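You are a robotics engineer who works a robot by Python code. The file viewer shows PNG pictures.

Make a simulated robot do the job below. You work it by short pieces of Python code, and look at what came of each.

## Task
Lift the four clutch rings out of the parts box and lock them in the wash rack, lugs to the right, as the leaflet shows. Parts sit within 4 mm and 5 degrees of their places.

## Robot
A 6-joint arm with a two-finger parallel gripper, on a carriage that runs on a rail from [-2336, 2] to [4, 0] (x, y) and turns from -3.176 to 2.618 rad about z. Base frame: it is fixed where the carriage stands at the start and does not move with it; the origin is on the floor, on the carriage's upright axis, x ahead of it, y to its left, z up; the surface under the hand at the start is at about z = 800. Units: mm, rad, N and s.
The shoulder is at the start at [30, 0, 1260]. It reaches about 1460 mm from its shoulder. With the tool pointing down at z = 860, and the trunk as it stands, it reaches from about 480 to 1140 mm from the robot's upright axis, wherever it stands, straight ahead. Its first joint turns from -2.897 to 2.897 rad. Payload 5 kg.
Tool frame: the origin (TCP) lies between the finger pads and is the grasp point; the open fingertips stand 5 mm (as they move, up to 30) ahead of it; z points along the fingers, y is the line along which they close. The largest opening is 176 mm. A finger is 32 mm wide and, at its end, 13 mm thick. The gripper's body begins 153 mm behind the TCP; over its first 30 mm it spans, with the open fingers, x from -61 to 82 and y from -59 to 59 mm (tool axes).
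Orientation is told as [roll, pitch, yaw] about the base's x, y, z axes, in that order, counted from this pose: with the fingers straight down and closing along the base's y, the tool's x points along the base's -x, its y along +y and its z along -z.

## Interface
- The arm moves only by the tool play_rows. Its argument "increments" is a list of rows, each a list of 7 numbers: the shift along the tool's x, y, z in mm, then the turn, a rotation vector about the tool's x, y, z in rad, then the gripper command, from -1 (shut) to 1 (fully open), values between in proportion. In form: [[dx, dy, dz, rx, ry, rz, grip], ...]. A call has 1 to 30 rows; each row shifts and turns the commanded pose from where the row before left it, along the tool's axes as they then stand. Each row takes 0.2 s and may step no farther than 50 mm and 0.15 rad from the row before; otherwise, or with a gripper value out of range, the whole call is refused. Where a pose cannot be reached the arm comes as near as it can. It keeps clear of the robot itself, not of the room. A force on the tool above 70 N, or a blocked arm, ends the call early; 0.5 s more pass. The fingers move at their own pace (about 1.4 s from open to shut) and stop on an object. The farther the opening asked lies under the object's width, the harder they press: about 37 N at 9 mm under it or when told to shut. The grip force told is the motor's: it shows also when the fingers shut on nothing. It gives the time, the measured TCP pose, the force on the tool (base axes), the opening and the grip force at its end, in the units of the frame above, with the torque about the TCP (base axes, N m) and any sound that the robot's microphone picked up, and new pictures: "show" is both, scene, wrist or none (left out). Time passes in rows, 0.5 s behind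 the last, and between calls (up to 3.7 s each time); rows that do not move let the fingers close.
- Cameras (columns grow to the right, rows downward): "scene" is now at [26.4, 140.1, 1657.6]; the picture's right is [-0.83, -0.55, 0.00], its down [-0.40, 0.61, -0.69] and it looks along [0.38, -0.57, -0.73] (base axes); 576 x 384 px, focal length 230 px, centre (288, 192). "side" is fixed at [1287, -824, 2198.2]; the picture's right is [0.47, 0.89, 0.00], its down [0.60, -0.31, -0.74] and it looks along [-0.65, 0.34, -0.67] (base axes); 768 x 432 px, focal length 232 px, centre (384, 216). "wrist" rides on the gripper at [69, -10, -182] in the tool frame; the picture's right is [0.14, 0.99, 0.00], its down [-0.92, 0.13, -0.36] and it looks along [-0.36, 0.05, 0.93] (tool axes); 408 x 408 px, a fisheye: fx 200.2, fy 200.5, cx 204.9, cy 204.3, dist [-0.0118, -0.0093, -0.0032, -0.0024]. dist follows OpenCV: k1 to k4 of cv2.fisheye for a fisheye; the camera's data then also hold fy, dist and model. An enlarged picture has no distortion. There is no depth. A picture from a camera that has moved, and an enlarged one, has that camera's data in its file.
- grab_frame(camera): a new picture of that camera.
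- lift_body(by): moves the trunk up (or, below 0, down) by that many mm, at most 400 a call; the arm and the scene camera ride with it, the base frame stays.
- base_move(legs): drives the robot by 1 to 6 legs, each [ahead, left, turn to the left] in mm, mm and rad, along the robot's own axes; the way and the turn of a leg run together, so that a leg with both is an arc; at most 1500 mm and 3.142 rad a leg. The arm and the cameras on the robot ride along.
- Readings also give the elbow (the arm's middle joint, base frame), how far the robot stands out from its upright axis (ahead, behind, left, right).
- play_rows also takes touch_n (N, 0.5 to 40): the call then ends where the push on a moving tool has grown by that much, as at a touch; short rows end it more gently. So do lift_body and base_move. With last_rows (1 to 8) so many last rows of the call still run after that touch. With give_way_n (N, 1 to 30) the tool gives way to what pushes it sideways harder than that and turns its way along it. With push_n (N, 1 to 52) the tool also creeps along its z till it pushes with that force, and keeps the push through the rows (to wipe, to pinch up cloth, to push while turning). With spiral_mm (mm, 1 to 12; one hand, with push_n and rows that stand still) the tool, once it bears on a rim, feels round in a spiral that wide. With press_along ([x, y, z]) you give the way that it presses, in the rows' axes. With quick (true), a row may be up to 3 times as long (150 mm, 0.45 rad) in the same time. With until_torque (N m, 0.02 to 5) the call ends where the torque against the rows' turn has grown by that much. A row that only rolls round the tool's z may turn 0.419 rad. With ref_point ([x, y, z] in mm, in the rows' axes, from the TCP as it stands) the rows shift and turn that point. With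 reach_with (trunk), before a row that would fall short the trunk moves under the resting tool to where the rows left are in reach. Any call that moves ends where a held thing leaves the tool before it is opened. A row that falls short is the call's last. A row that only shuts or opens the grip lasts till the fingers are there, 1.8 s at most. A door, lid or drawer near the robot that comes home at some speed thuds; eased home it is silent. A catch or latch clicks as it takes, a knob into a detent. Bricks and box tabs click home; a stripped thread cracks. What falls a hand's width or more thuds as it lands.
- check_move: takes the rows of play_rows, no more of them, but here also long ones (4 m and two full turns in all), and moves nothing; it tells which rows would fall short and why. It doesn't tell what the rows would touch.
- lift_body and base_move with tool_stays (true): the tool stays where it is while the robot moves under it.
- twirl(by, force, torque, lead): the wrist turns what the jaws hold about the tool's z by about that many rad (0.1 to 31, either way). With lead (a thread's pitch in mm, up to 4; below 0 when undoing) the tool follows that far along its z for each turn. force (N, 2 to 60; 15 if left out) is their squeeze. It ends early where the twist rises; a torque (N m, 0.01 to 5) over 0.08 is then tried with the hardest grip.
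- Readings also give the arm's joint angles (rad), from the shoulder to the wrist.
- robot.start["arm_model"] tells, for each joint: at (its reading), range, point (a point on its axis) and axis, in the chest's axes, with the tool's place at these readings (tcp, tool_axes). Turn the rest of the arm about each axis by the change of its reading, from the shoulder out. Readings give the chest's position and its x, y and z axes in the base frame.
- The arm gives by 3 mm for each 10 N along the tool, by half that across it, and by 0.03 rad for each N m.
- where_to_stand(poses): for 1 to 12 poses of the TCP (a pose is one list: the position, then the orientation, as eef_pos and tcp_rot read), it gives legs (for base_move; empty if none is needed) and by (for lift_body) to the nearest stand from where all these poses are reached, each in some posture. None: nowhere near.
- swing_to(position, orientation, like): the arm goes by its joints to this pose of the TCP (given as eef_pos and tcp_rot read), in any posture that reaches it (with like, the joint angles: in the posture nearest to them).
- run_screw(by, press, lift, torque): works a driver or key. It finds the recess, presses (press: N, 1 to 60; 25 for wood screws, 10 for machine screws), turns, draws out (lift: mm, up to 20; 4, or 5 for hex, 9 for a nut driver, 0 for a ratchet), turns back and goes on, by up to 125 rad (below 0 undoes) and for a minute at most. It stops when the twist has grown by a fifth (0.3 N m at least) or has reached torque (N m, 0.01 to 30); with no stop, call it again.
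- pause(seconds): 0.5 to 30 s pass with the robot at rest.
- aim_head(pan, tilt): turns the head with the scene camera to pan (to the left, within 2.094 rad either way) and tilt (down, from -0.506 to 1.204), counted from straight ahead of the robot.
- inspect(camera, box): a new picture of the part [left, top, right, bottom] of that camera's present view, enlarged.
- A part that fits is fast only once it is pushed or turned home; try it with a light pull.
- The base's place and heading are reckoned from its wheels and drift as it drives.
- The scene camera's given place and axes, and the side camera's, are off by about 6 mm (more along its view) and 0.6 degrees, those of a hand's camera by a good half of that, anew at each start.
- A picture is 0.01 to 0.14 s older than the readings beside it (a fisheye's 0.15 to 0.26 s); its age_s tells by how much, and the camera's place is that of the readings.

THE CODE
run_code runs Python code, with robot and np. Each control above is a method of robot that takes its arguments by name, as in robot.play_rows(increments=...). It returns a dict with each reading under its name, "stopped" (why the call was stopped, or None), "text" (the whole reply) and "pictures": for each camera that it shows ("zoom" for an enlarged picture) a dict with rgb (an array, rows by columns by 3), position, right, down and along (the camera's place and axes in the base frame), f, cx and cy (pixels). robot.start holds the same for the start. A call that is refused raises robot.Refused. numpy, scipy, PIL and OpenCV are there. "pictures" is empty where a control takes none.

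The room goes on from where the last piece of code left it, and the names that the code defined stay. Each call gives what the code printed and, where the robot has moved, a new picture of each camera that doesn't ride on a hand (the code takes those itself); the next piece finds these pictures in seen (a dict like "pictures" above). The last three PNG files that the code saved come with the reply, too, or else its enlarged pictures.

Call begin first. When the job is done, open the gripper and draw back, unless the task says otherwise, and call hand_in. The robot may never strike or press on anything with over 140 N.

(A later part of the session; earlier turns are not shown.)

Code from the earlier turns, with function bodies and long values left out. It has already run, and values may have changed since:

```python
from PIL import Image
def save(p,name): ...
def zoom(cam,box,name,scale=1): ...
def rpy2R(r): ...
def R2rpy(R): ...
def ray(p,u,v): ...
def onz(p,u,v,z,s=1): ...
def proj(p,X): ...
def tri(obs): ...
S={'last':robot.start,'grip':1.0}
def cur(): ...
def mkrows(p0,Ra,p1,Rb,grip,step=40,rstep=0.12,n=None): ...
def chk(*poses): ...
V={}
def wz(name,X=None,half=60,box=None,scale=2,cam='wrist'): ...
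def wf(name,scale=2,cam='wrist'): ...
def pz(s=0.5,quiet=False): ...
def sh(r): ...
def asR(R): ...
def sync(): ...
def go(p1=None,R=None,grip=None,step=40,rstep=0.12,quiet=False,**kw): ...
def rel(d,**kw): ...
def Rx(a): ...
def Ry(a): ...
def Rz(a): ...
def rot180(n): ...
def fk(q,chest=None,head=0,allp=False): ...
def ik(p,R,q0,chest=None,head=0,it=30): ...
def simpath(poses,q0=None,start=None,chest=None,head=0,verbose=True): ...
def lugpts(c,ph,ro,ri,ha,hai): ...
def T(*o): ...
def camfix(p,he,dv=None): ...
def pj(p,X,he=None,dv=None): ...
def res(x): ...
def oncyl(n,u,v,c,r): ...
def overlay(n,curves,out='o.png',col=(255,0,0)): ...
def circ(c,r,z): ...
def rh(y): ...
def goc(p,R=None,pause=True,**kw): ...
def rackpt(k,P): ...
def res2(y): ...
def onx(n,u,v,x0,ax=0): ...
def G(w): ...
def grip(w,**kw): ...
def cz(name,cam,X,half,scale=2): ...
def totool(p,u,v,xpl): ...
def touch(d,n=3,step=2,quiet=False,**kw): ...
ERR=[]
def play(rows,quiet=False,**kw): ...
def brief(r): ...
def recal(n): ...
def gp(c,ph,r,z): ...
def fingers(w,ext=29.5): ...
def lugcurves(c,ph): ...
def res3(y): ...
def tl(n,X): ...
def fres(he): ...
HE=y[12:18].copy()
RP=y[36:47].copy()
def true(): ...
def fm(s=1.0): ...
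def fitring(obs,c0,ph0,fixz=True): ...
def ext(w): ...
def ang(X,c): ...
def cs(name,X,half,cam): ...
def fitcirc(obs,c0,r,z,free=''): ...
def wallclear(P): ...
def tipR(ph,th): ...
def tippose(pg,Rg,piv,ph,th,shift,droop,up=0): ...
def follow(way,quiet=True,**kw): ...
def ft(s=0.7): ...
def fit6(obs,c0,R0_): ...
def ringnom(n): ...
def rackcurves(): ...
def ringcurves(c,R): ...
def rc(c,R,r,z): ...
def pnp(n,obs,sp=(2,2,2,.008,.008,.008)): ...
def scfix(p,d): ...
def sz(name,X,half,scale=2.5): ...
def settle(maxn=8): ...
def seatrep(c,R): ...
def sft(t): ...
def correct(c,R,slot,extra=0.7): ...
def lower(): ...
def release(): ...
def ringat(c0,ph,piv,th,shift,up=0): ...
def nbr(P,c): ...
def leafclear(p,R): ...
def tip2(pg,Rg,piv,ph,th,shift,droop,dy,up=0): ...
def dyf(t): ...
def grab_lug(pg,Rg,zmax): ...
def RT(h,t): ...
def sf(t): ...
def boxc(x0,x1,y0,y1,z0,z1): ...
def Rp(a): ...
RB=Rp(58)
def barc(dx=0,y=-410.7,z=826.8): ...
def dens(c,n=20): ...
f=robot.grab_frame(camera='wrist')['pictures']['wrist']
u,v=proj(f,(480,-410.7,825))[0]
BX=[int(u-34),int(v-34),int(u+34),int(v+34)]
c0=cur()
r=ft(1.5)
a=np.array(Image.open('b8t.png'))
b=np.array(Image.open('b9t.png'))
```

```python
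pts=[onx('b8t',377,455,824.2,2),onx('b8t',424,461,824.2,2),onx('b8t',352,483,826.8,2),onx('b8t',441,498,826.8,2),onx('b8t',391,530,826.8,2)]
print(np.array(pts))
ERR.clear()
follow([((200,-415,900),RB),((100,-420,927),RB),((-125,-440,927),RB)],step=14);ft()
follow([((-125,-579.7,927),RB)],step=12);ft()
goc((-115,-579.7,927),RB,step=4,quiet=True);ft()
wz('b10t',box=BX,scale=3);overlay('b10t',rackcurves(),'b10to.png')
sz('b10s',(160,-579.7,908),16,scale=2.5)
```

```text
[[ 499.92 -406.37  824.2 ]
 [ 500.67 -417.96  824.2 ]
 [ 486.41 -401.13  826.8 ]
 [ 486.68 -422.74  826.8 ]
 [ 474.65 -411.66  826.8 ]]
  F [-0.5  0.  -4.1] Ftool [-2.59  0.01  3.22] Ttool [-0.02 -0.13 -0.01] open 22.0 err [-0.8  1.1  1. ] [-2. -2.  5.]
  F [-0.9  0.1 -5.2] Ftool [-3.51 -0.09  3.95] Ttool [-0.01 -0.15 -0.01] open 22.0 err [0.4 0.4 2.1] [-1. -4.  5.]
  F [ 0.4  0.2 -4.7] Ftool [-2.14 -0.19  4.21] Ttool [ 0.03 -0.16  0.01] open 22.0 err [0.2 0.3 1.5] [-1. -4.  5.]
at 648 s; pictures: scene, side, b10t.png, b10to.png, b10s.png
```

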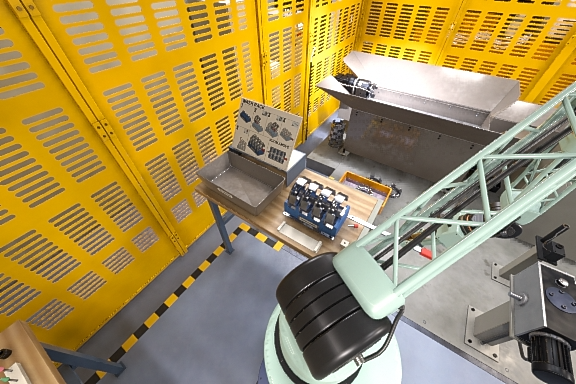

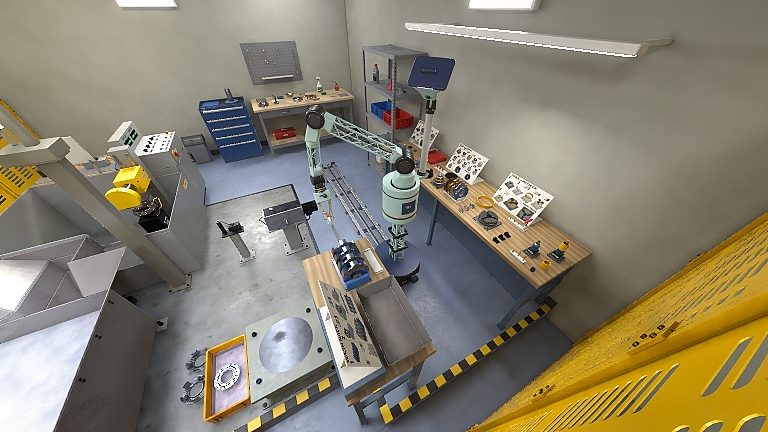

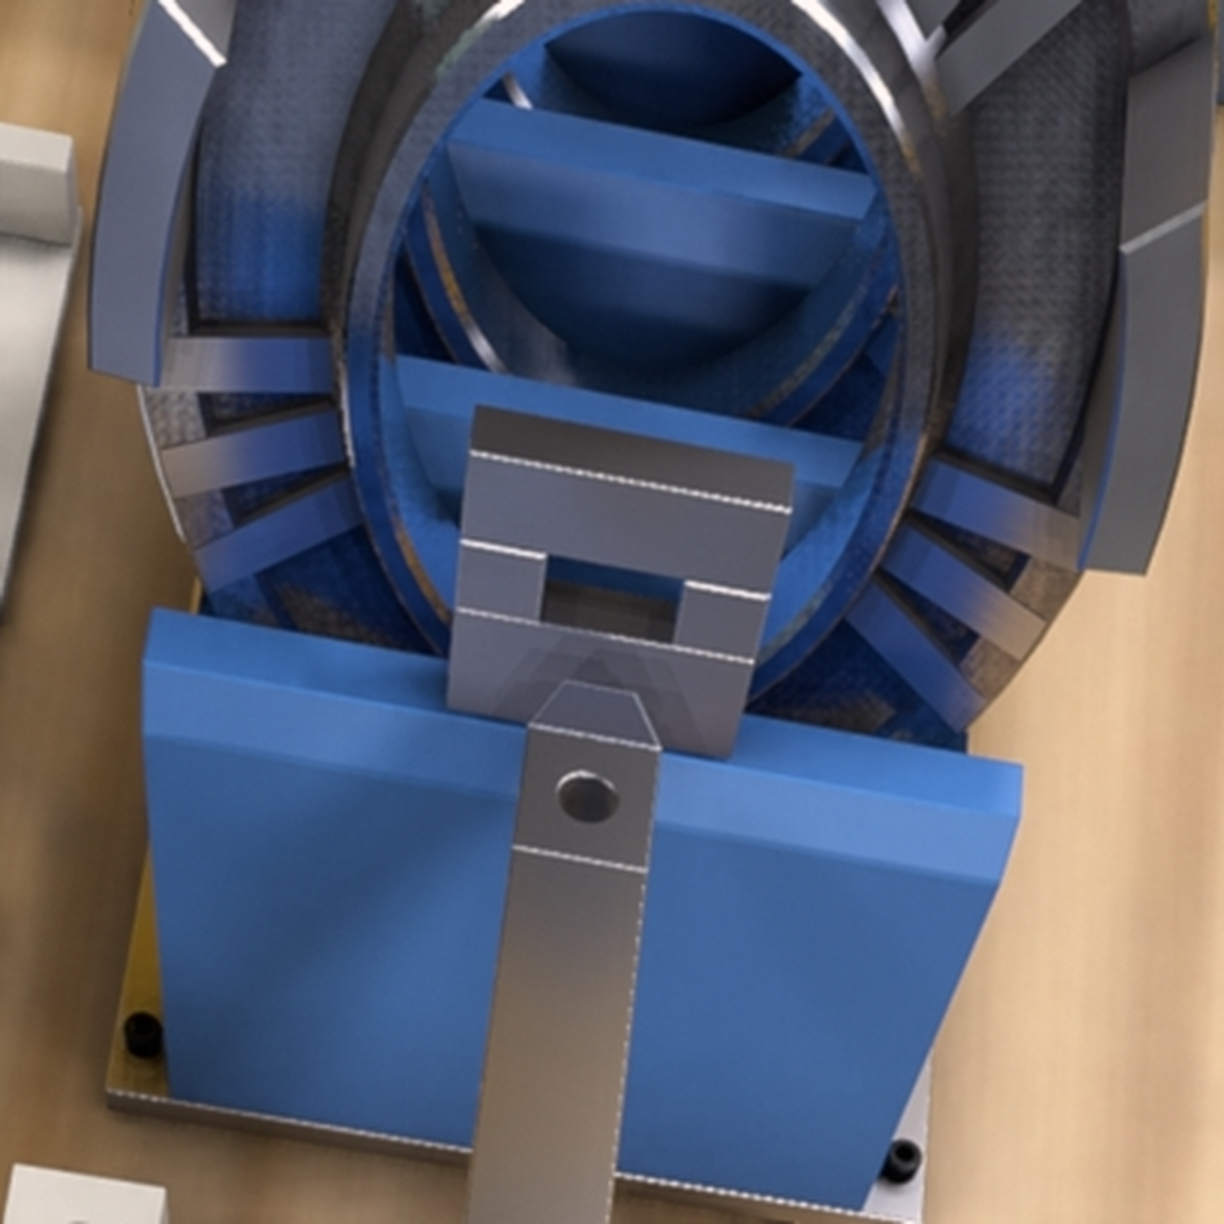

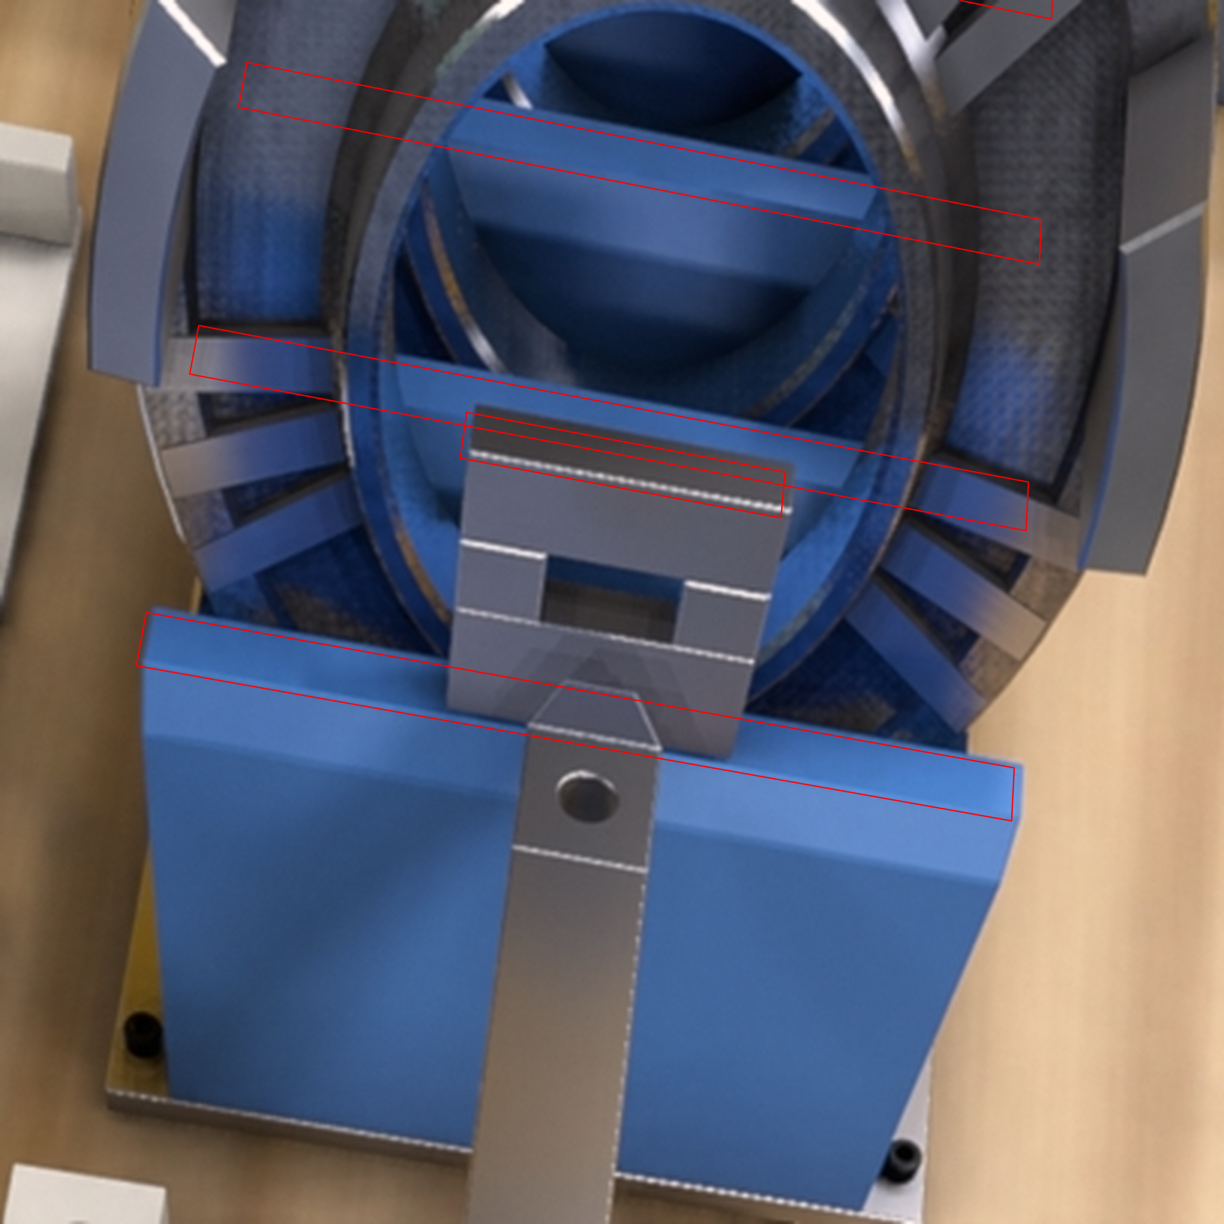

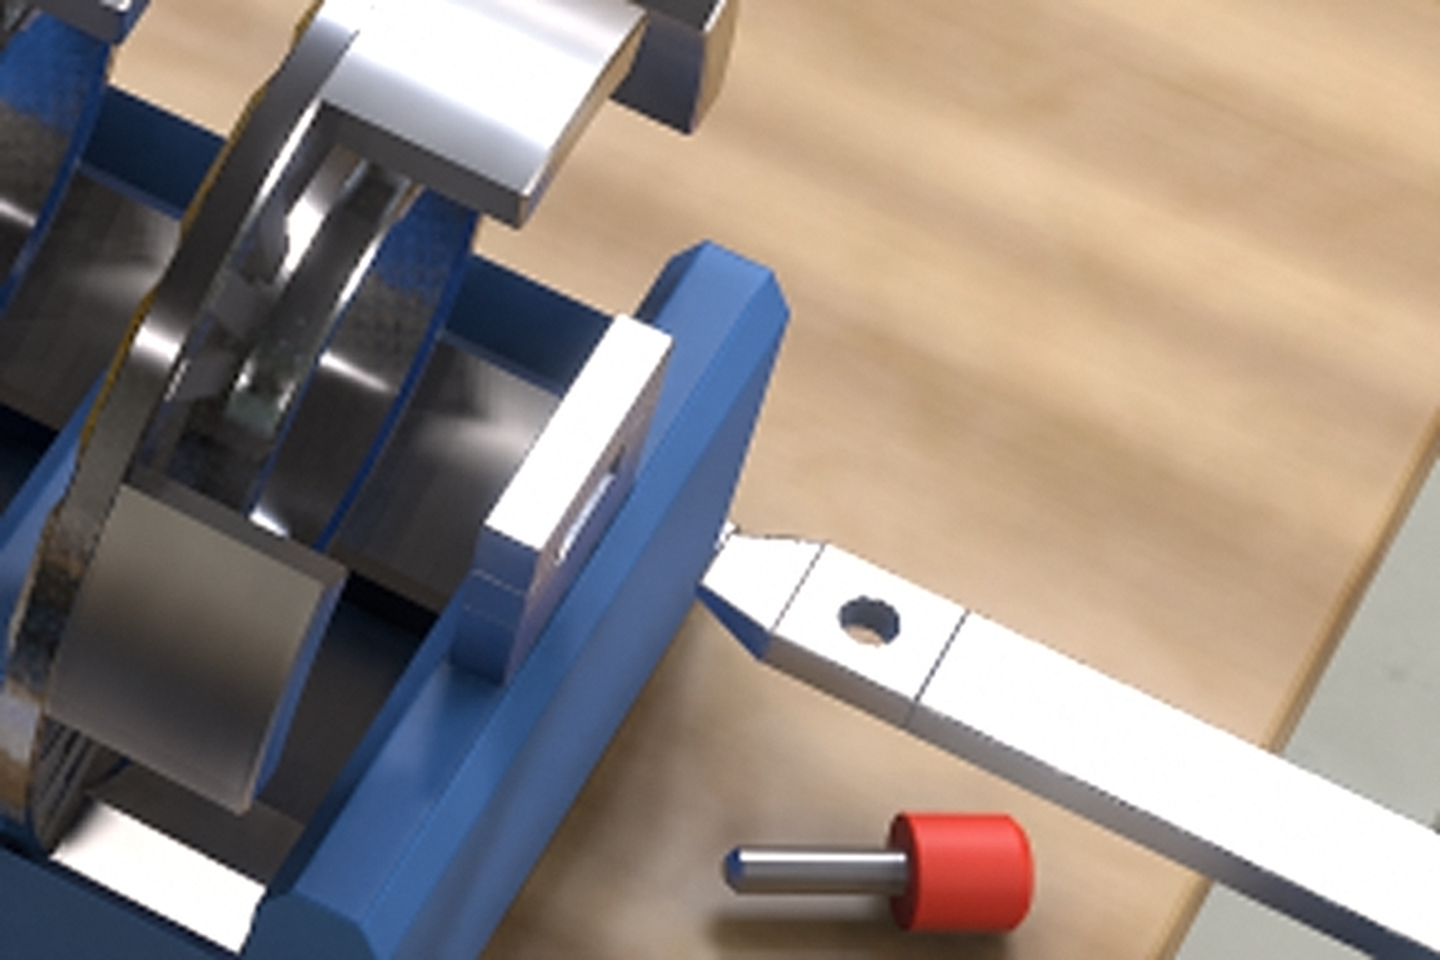

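```python
V['b10t']['dv']=pnp('b10t',{'RNp':(477,405),'RFp':(794,464),'RNm':(471,452),'RFm':(790,511),'0Np':(155,608),'0Nm':(145,660),'0Fp':(1022,766),'0Fm':(1020,818)})
def camM(n):
    q=camfix(V[n],HE);return q['position'],np.array([q['right'],q['down'],q['along']]).T
o8,M8=camM('b8t');o10,M10=camM('b10t')
PB=(np.array(pts)-o8)@M8
print(o10+PB@M10.T)
print('slot',[onx('b10t',u,v,176.65) for u,v in((546,556),(686,581),(540,624),(673,647))])
# scene: local shift so that eye corners agree
q=V['b10s'];s=q['s']
def pjs(X): return (proj(q,X)+.5)*s-.5
E=[rackpt(k,RP) for k in('RNp','RNm','RFp','RFm')];obs=np.array([(486,524),(537,547),(622,315),(672,337)])
off=(obs-pjs(np.array(E))).mean(0);print(off,obs-pjs(np.array(E))-off)
for (u,v),(a,b) in(((571,682),(701,582)),((636,692),(735,535)),((529,725),(775,631)),((661,747),(824,543)),((587,796),(869,620))):
    print(tri([(camfix(V['b10t'],HE),u,v,3),(q,a-off[0],b-off[1],s)]))
```

```text
dv [-1.01  0.27 -1.16] [ 0.24 -1.9   3.11] res [-1.  1.  1.  3. -1. -0.  1.  1. -0. -1. -0. -0.  1. -2.  0. -1.]
[[ 154.86 -573.79  909.89]
 [ 155.65 -585.38  909.87]
 [ 141.32 -568.6   912.47]
 [ 141.67 -590.21  912.44]
 [ 129.6  -579.18  912.44]]
slot [array([ 176.65, -567.98,  912.17]), array([ 176.65, -591.29,  912.3 ]), array([ 176.65, -568.46,  902.89]), array([ 176.65, -591.34,  903.09])]
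[-0.32 -7.29] [[ 2.42  0.97]
 [-2.9  -2.99]
 [ 2.86  2.78]
 [-2.38 -0.76]]
(array([ 155.66, -574.35,  909.21]), [0.41, 0.41])
(array([ 154.77, -585.1 ,  910.17]), [0.3, 0.3])
(array([ 141.53, -568.74,  912.33]), [0.04, 0.04])
(array([ 142.22, -589.96,  911.85]), [0.25, 0.25])
(array([ 130.28, -579.28,  911.88]), [0.04, 0.04])
at 648 s; pictures: none, as the robot has not moved
```

```python
Ts=[pz(0.5,True)['ft_torque'][1] for i in range(8)];print(Ts,np.mean(Ts)/4.55*1000)
goc((-105,-580.0,926.2),RB,step=3,quiet=True);ft()
r=touch((35,0,0),n=4,step=3,quiet=True);ft()
wz('b11t',box=BX,scale=2)
if not r['stopped']:
    r=touch((50,0,0),n=4,step=4,quiet=True);ft()
    wz('b12t',(181,-579.7,908),34,scale=2)
```

```text
[0.12, 0.15, 0.13, 0.13, 0.11, 0.14, 0.11, 0.15] 28.571428571428573
  F [ 0.3 -0.4 -3.8] Ftool [-1.75  0.41  3.39] Ttool [-0.01 -0.15  0.01] open 22.0 err [-1.6  0.1  1. ] [-1. -4.  5.]
  F [ 0.8  0.6 -3.8] Ftool [-1.33 -0.6   3.65] Ttool [ 0.01 -0.15 -0.  ] open 22.0 err [-1.1  1.3  1.7] [-1. -4.  5.]
  F [ 0.7 -0.4 -4.9] Ftool [-1.99  0.41  4.53] Ttool [ 0.01 -0.13 -0.  ] open 22.0 err [-1.2  1.4  2.8] [-1. -4.  5.]
at 661 s; pictures: scene, side, b11t.png, b12t.png
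```

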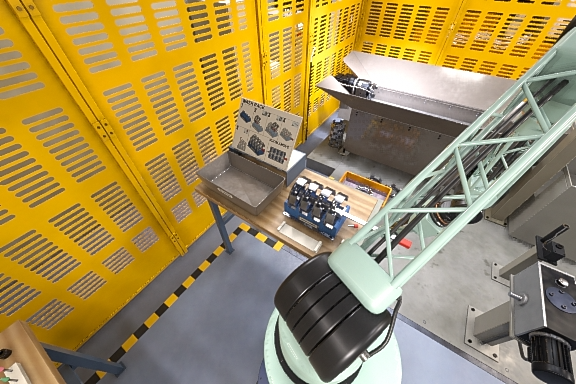

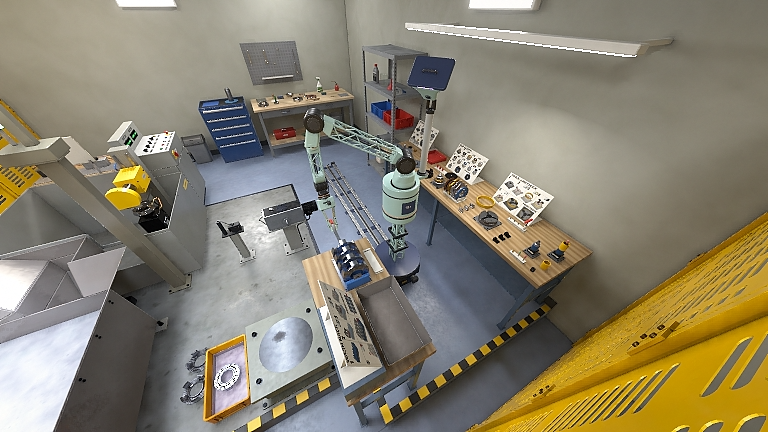

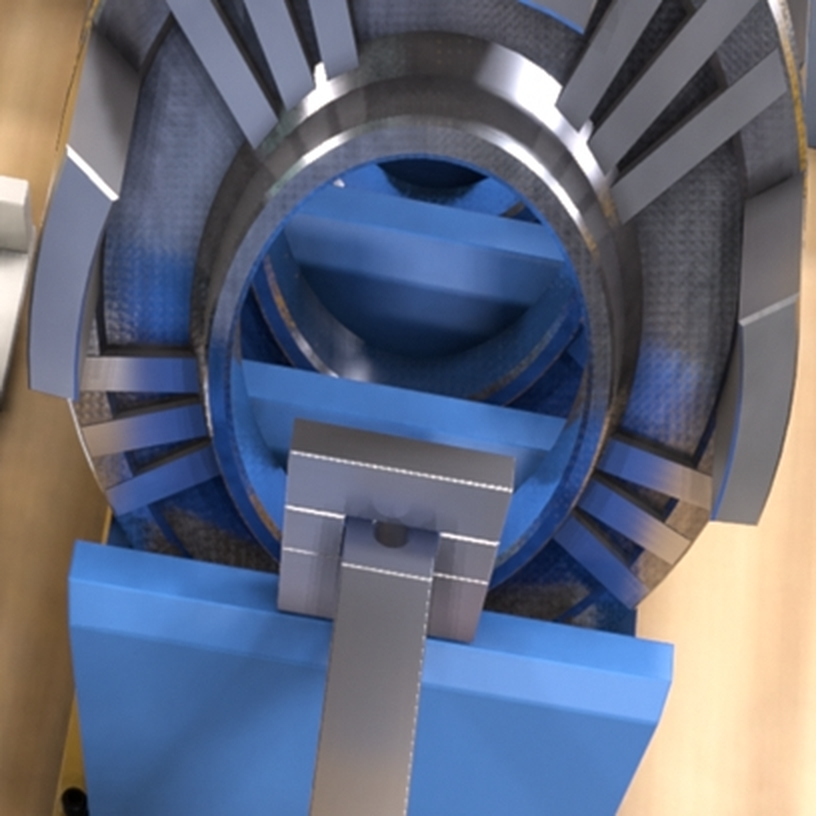

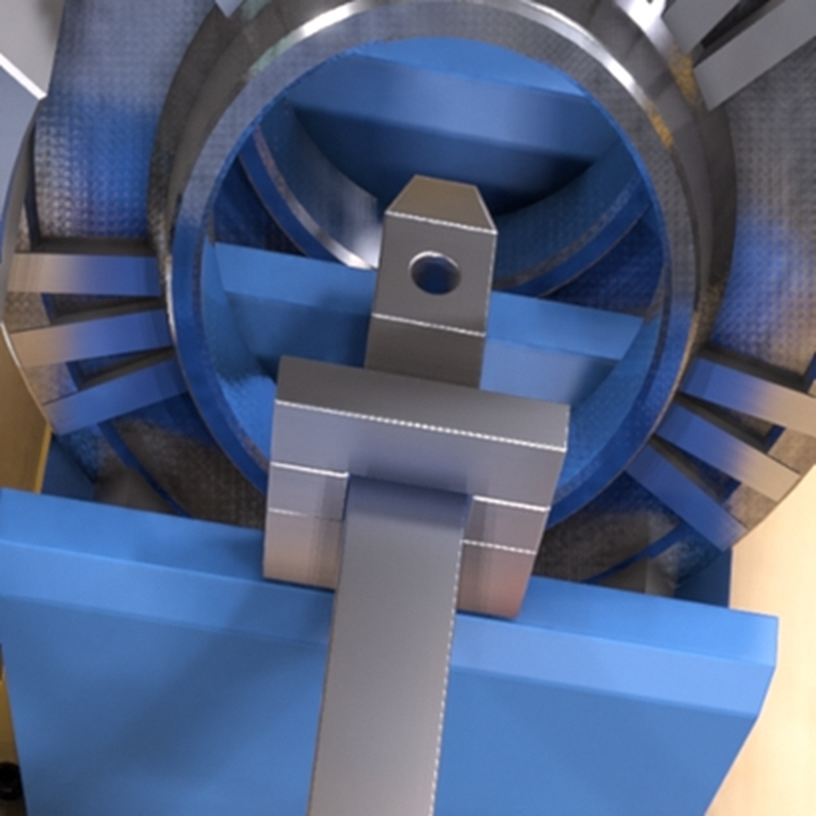

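```python
print(S['cmd'][0])
for x in (30,80,120,138):
    r=touch((x-S['cmd'][0][0],0,0),n=5,step=4,quiet=True);ft()
    if r['stopped']:break
print(S['cmd'][0],true()[0])
wz('b13',(172,-579.7,908),50,scale=2.5);overlay('b13',rackcurves()+fingers(22),'b13o.png')
```

```text
[ -20.  -580.   926.2]
  F [-1.1  0.4 -4.2] Ftool [-3.15 -0.39  2.99] Ttool [-0.01 -0.14  0.  ] open 22.0 err [ 0.8 -0.3  2.3] [-1. -4.  5.]
  F [ 0.8 -0.2 -5.4] Ftool [-2.16  0.21  5.01] Ttool [ 0.01 -0.14 -0.05] open 22.0 err [ 0.3 -0.2  3.5] [-1. -4.  5.]
  F [-0.6  0.3 -5.9] Ftool [-3.61 -0.3   4.7 ] Ttool [-0.02 -0.24 -0.04] open 22.0 err [-0.6 -0.4  3.2] [-3. -6.  5.]
t 673.4 pos [127.1, -579.3, 928.4] err [-0.2  0.7  2.2] [ 2.  4. -5.] F [-0.2, 0.9, -5.7] T [-0.01, 0.29, 0.0] open 22.0 gf 36.9 stop stopped in row 4: the force on the tool changed by as much as was aske
  F [ 0.6 -0.4 -6.4] Ftool [-2.85  0.41  5.76] Ttool [ 0.03 -0.24 -0.  ] open 22.0 err [0.2 0.7 2.3] [-1. -6.  5.]
[ 127.25 -580.    926.2 ] [ 129.09 -579.85  929.78]
at 674 s; pictures: scene, side, b13.png, b13o.png
```

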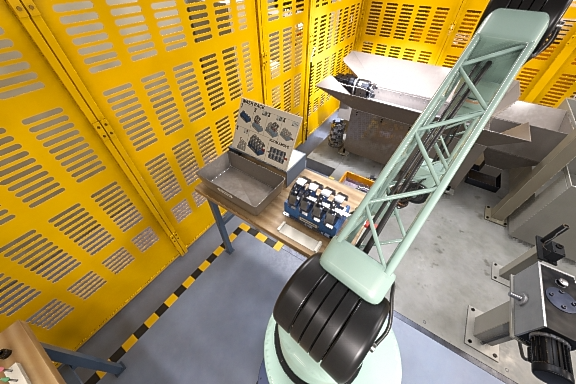

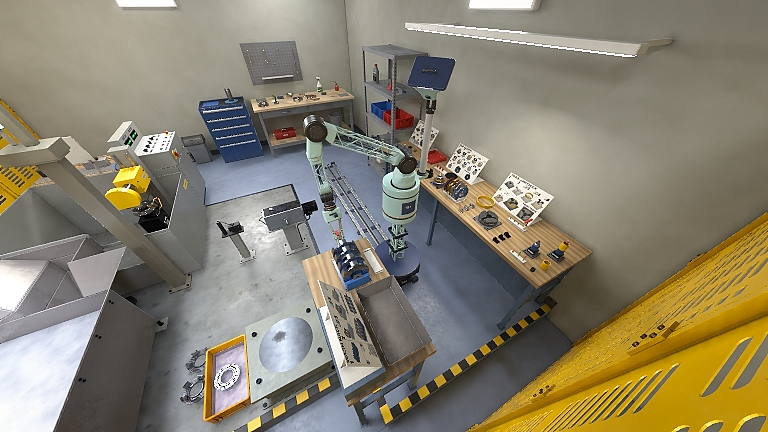

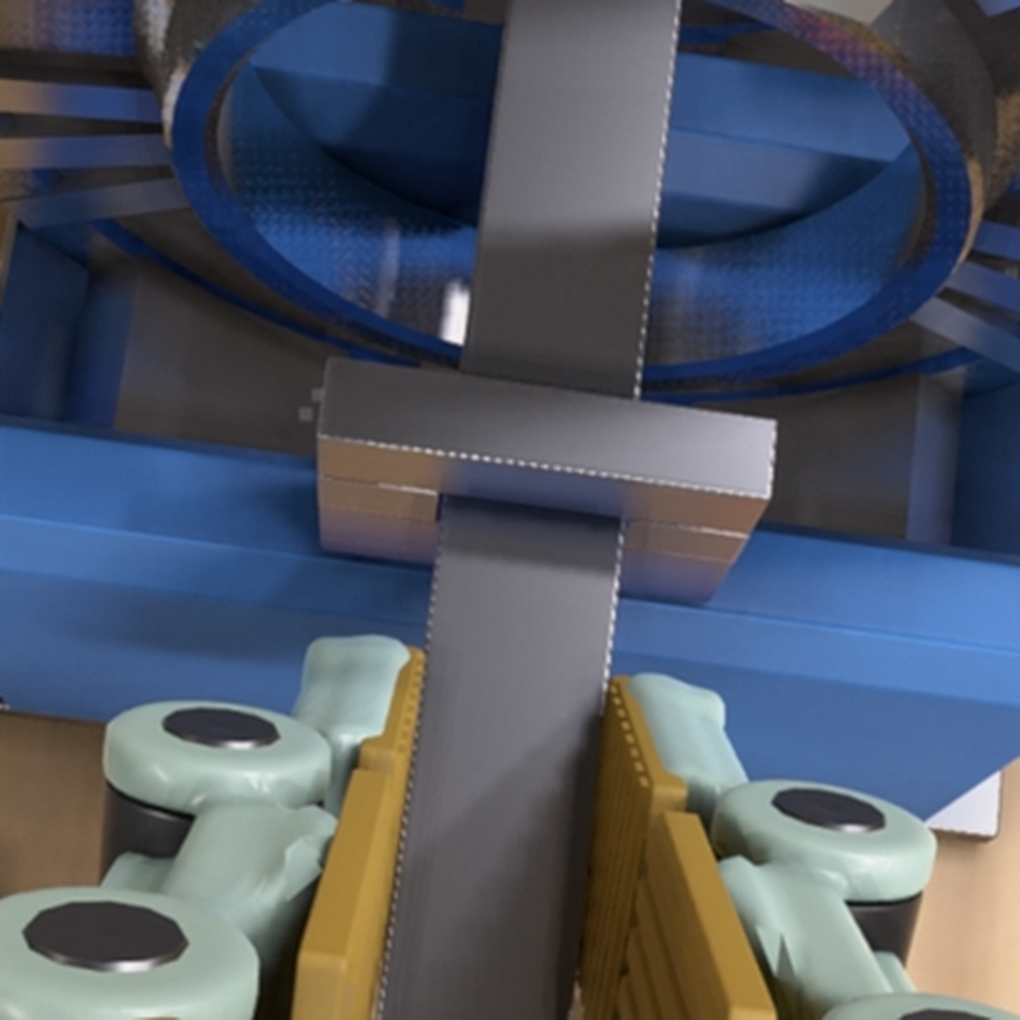

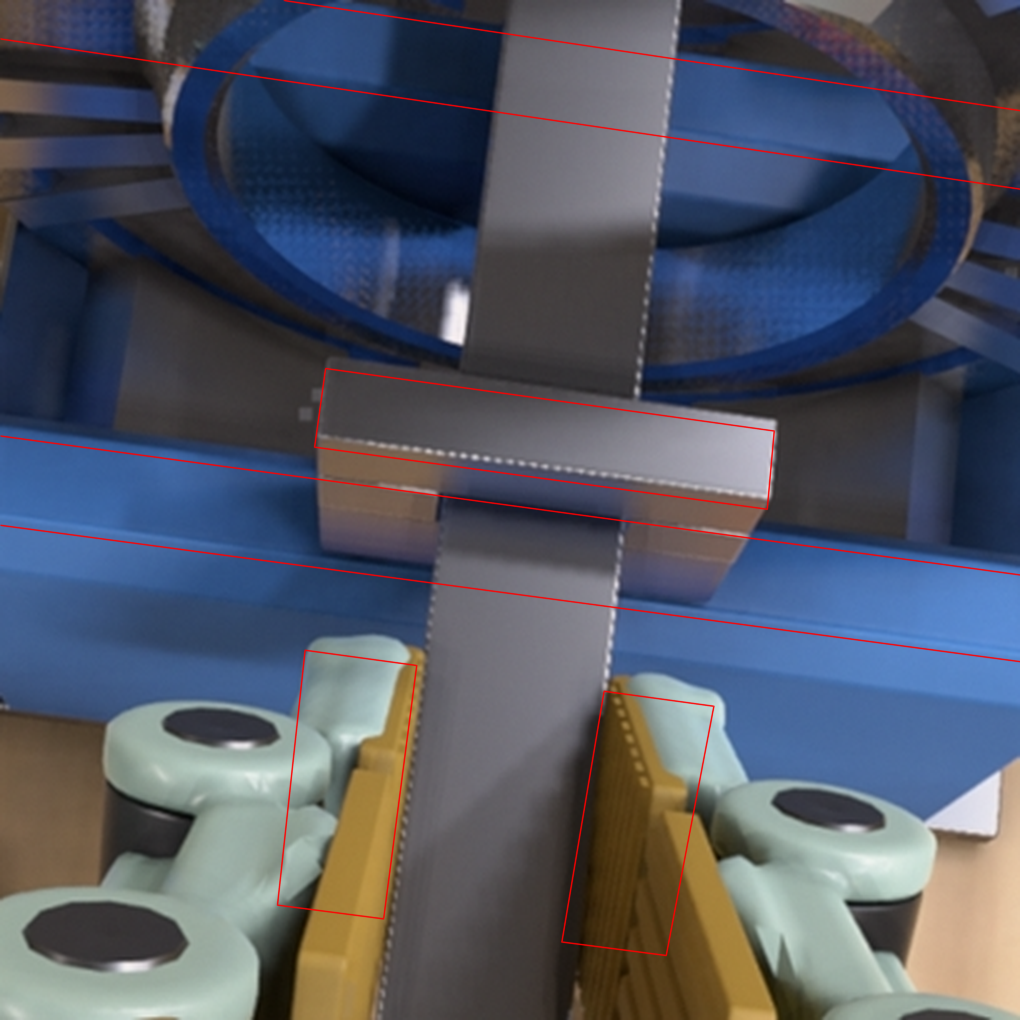

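```python
go(S['cmd'][0]+np.array([0,0.2,-1.5]),step=1,quiet=True);r=ft(1.2);print(r['text'].split('\n')[4])
r=touch((144-S['cmd'][0][0],0,0),n=5,step=2,quiet=True);r=ft(1.2);print(r['text'].split('\n')[4])
print(S['cmd'][0],true()[0])
wz('b14',(172,-579.7,908),34,scale=2.5);overlay('b14',rackcurves()+fingers(22),'b14o.png')
```

```text
F [ 1.1 -0.2 -4.7] Ftool [-1.55  0.2   4.57] Ttool [-0.03 -0.12  0.05] open 22.0 err [-0.8 -0.6  4.6] [-1. -3.  5.]
mean force: [-0.13, -0.01, -4.86]
  F [-0.2  0.1 -4.2] Ftool [-2.4  -0.1   3.45] Ttool [ 0.04 -0.14  0.  ] open 22.0 err [-0.2  0.5  3.5] [-2.  0.  4.]
mean force: [0.1, 0.04, -4.09]
[ 144.  -579.8  924.7] [ 147.14 -580.08  929.03]
at 680 s; pictures: scene, side, b14.png, b14o.png
```

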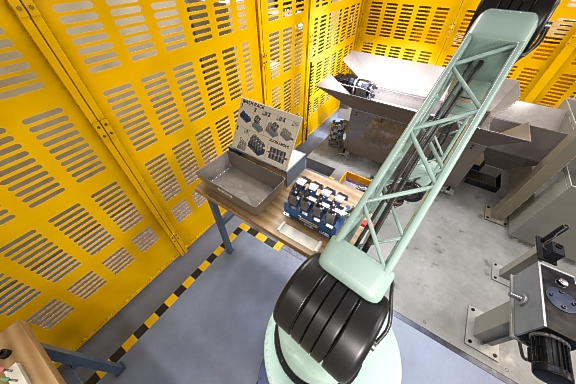

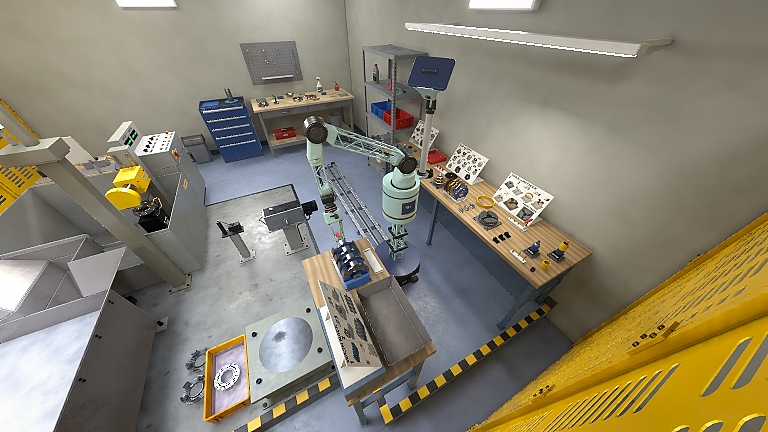

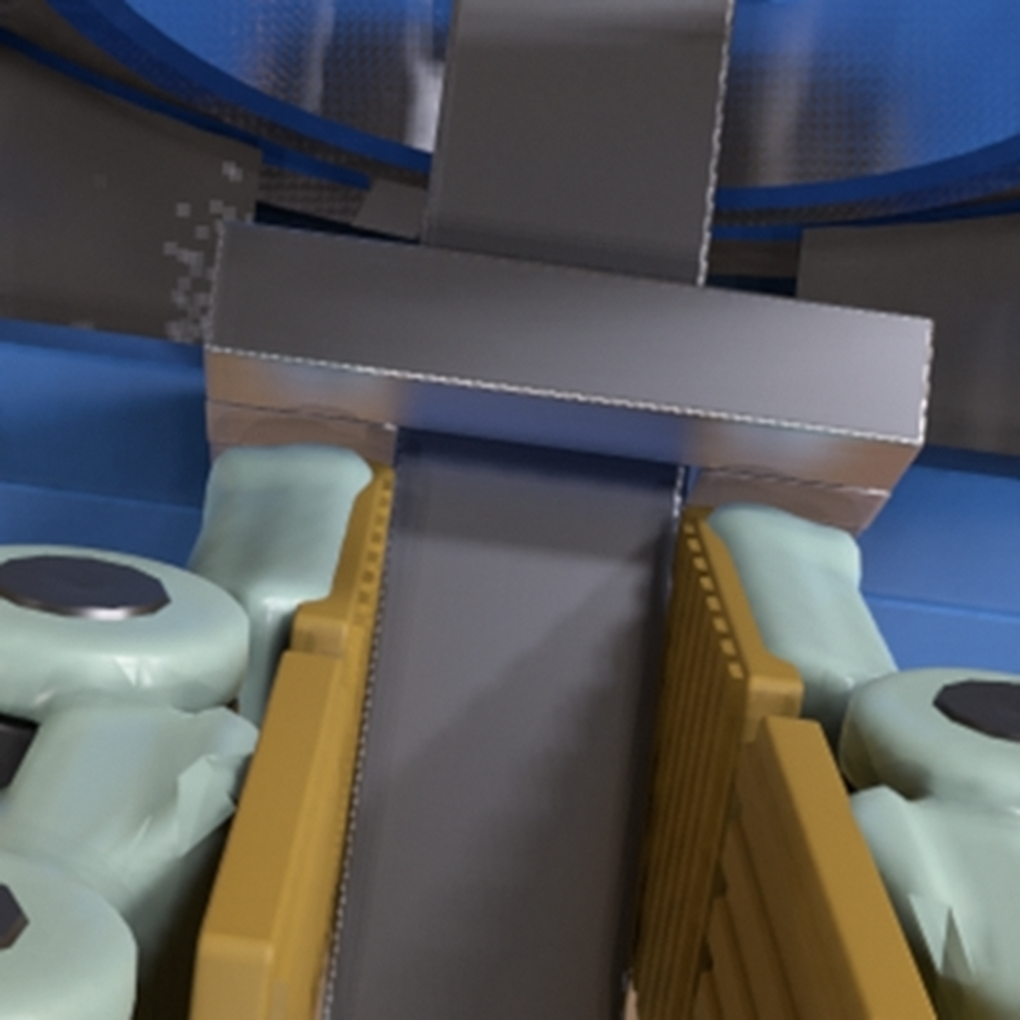

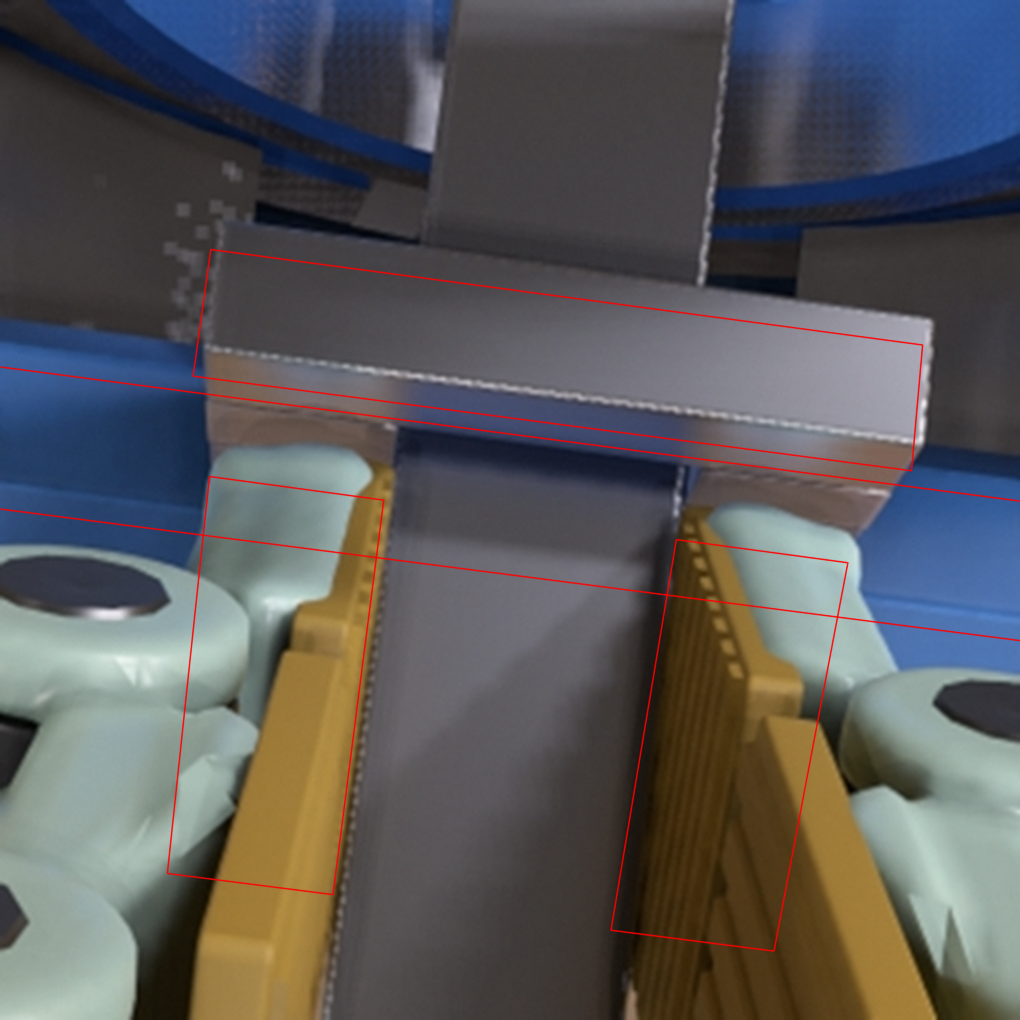

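```python
go(S['cmd'][0]+np.array([1,0,0]),step=1,quiet=True)
pA=S['cmd'][0].copy();piv=pA+np.array([31,0,-23.5])
for th in (0.03,0.06,0.08,0.10,0.12):
    M=Ry(-th);go(piv+M@(pA-piv),M@RB,step=1,rstep=0.01,quiet=True);r=ft(1.0);print(th,r['text'].split('\n')[4])
    if r['ft_torque'][1]>0.24: break
wf('b15w')
```

```text
F [-0.1 -0.4 -4.8] Ftool [-2.73  0.4   3.95] Ttool [ 0.01 -0.13 -0.  ] open 22.0 err [ 0.4 -0.9  3.9] [-2. -5.  5.]
0.03 mean force: [-0.11, -0.05, -4.78]
  F [ 0.4 -0.8 -3.7] Ftool [-1.8   0.8   3.26] Ttool [ 0.01 -0.14 -0.01] open 22.0 err [ 0.9 -0.4  3.2] [-3. -5.  5.]
0.06 mean force: [0.02, 0.11, -4.6]
  F [ 0.2  0.7 -4.8] Ftool [-2.68 -0.68  3.99] Ttool [ 0.01 -0.14 -0.01] open 22.0 err [0.4 0.1 4.2] [ 1. -4.  4.]
0.08 mean force: [-0.01, -0.32, -4.6]
  F [ 0.5 -0.7 -5.7] Ftool [-3.09  0.7   4.82] Ttool [-0.   -0.13  0.04] open 22.0 err [-1.3  0.5  4. ] [-4. -1.  5.]
0.1 mean force: [-0.19, 0.14, -5.24]
  F [ 0.3 -0.2 -5. ] Ftool [-2.87  0.2   4.1 ] Ttool [-0.05 -0.19  0.04] open 22.0 err [-1.4  1.2  3.1] [-2. -8.  3.]
0.12 mean force: [0.18, -0.28, -5.14]
at 690 s; pictures: scene, side, b15w.png
```

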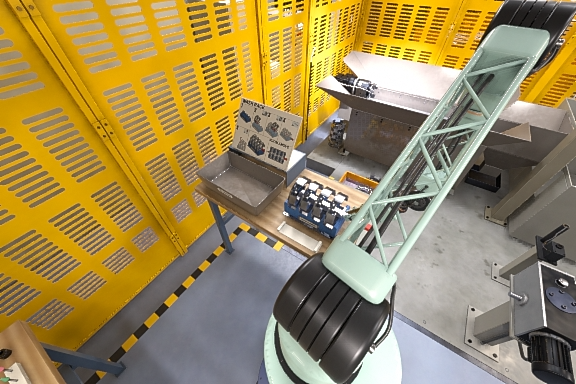

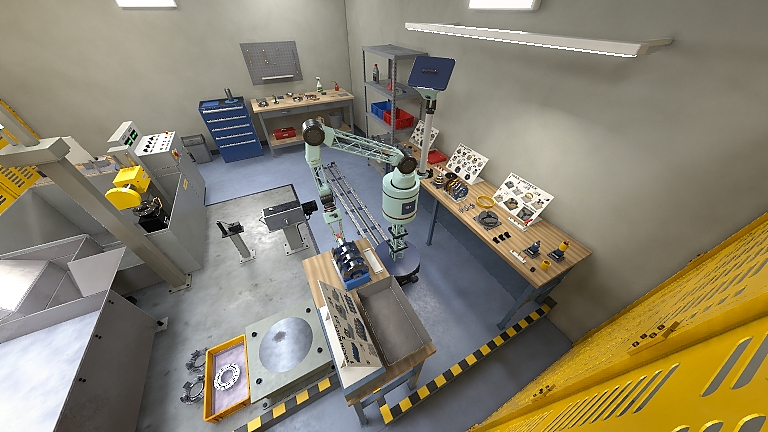

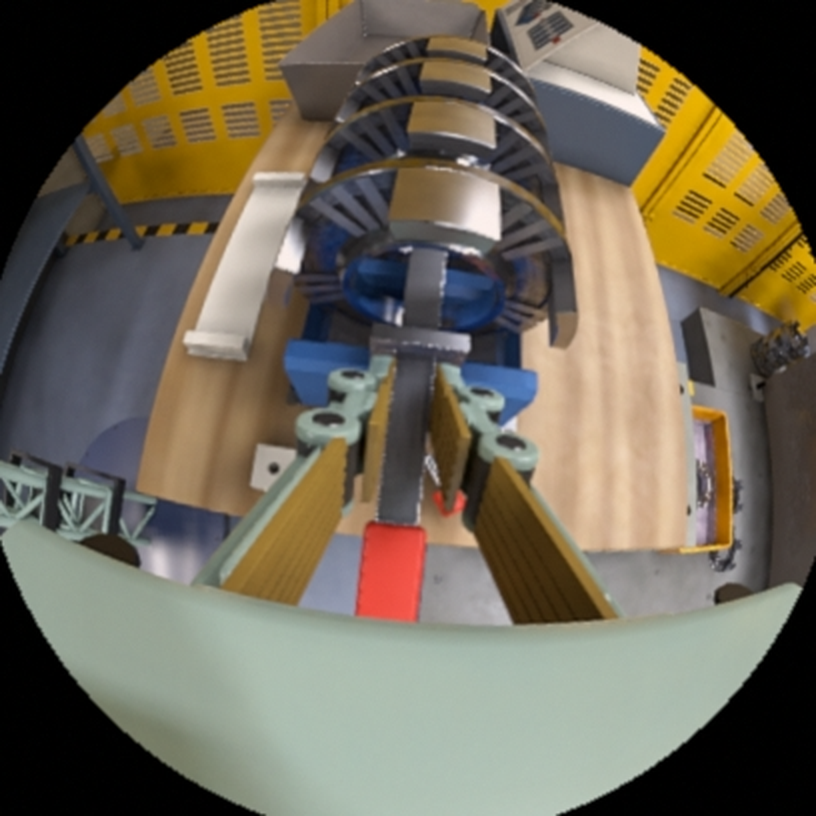

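```python
go(S['cmd'][0]+np.array([0,0,-1.2]),step=0.6,quiet=True);r=ft(1.0);print(r['text'].split('\n')[4])
BH=[160,190,250,280]
wz('b16a',box=BH,scale=2)
grip(28,quiet=True);r=ft(1.0)
wz('b16b',box=BH,scale=2)
a=np.array(Image.open('b16a.png'));b=np.array(Image.open('b16b.png'));Image.fromarray(np.hstack([a,b])).save('b16.png')
print(S['cmd'][0])
```

```text
F [-0.7 -0.2 -0.2] Ftool [-0.67  0.2  -0.28] Ttool [ 0.04 -0.04  0.06] open 22.0 err [-1.1  1.   4. ] [-2. -3.  4.]
mean force: [-0.36, 0.08, -0.7]
  F [ 0.   0.3 -1.1] Ftool [-0.69 -0.3   0.86] Ttool [ 0.01 -0.01  0.01] open 28.5 err [-0.2 -0.7  3.4] [-2. -3.  4.]
[ 142.41 -579.8   919.62]
at 694 s; pictures: scene, side, b16a.png, b16b.png, b16.png
```

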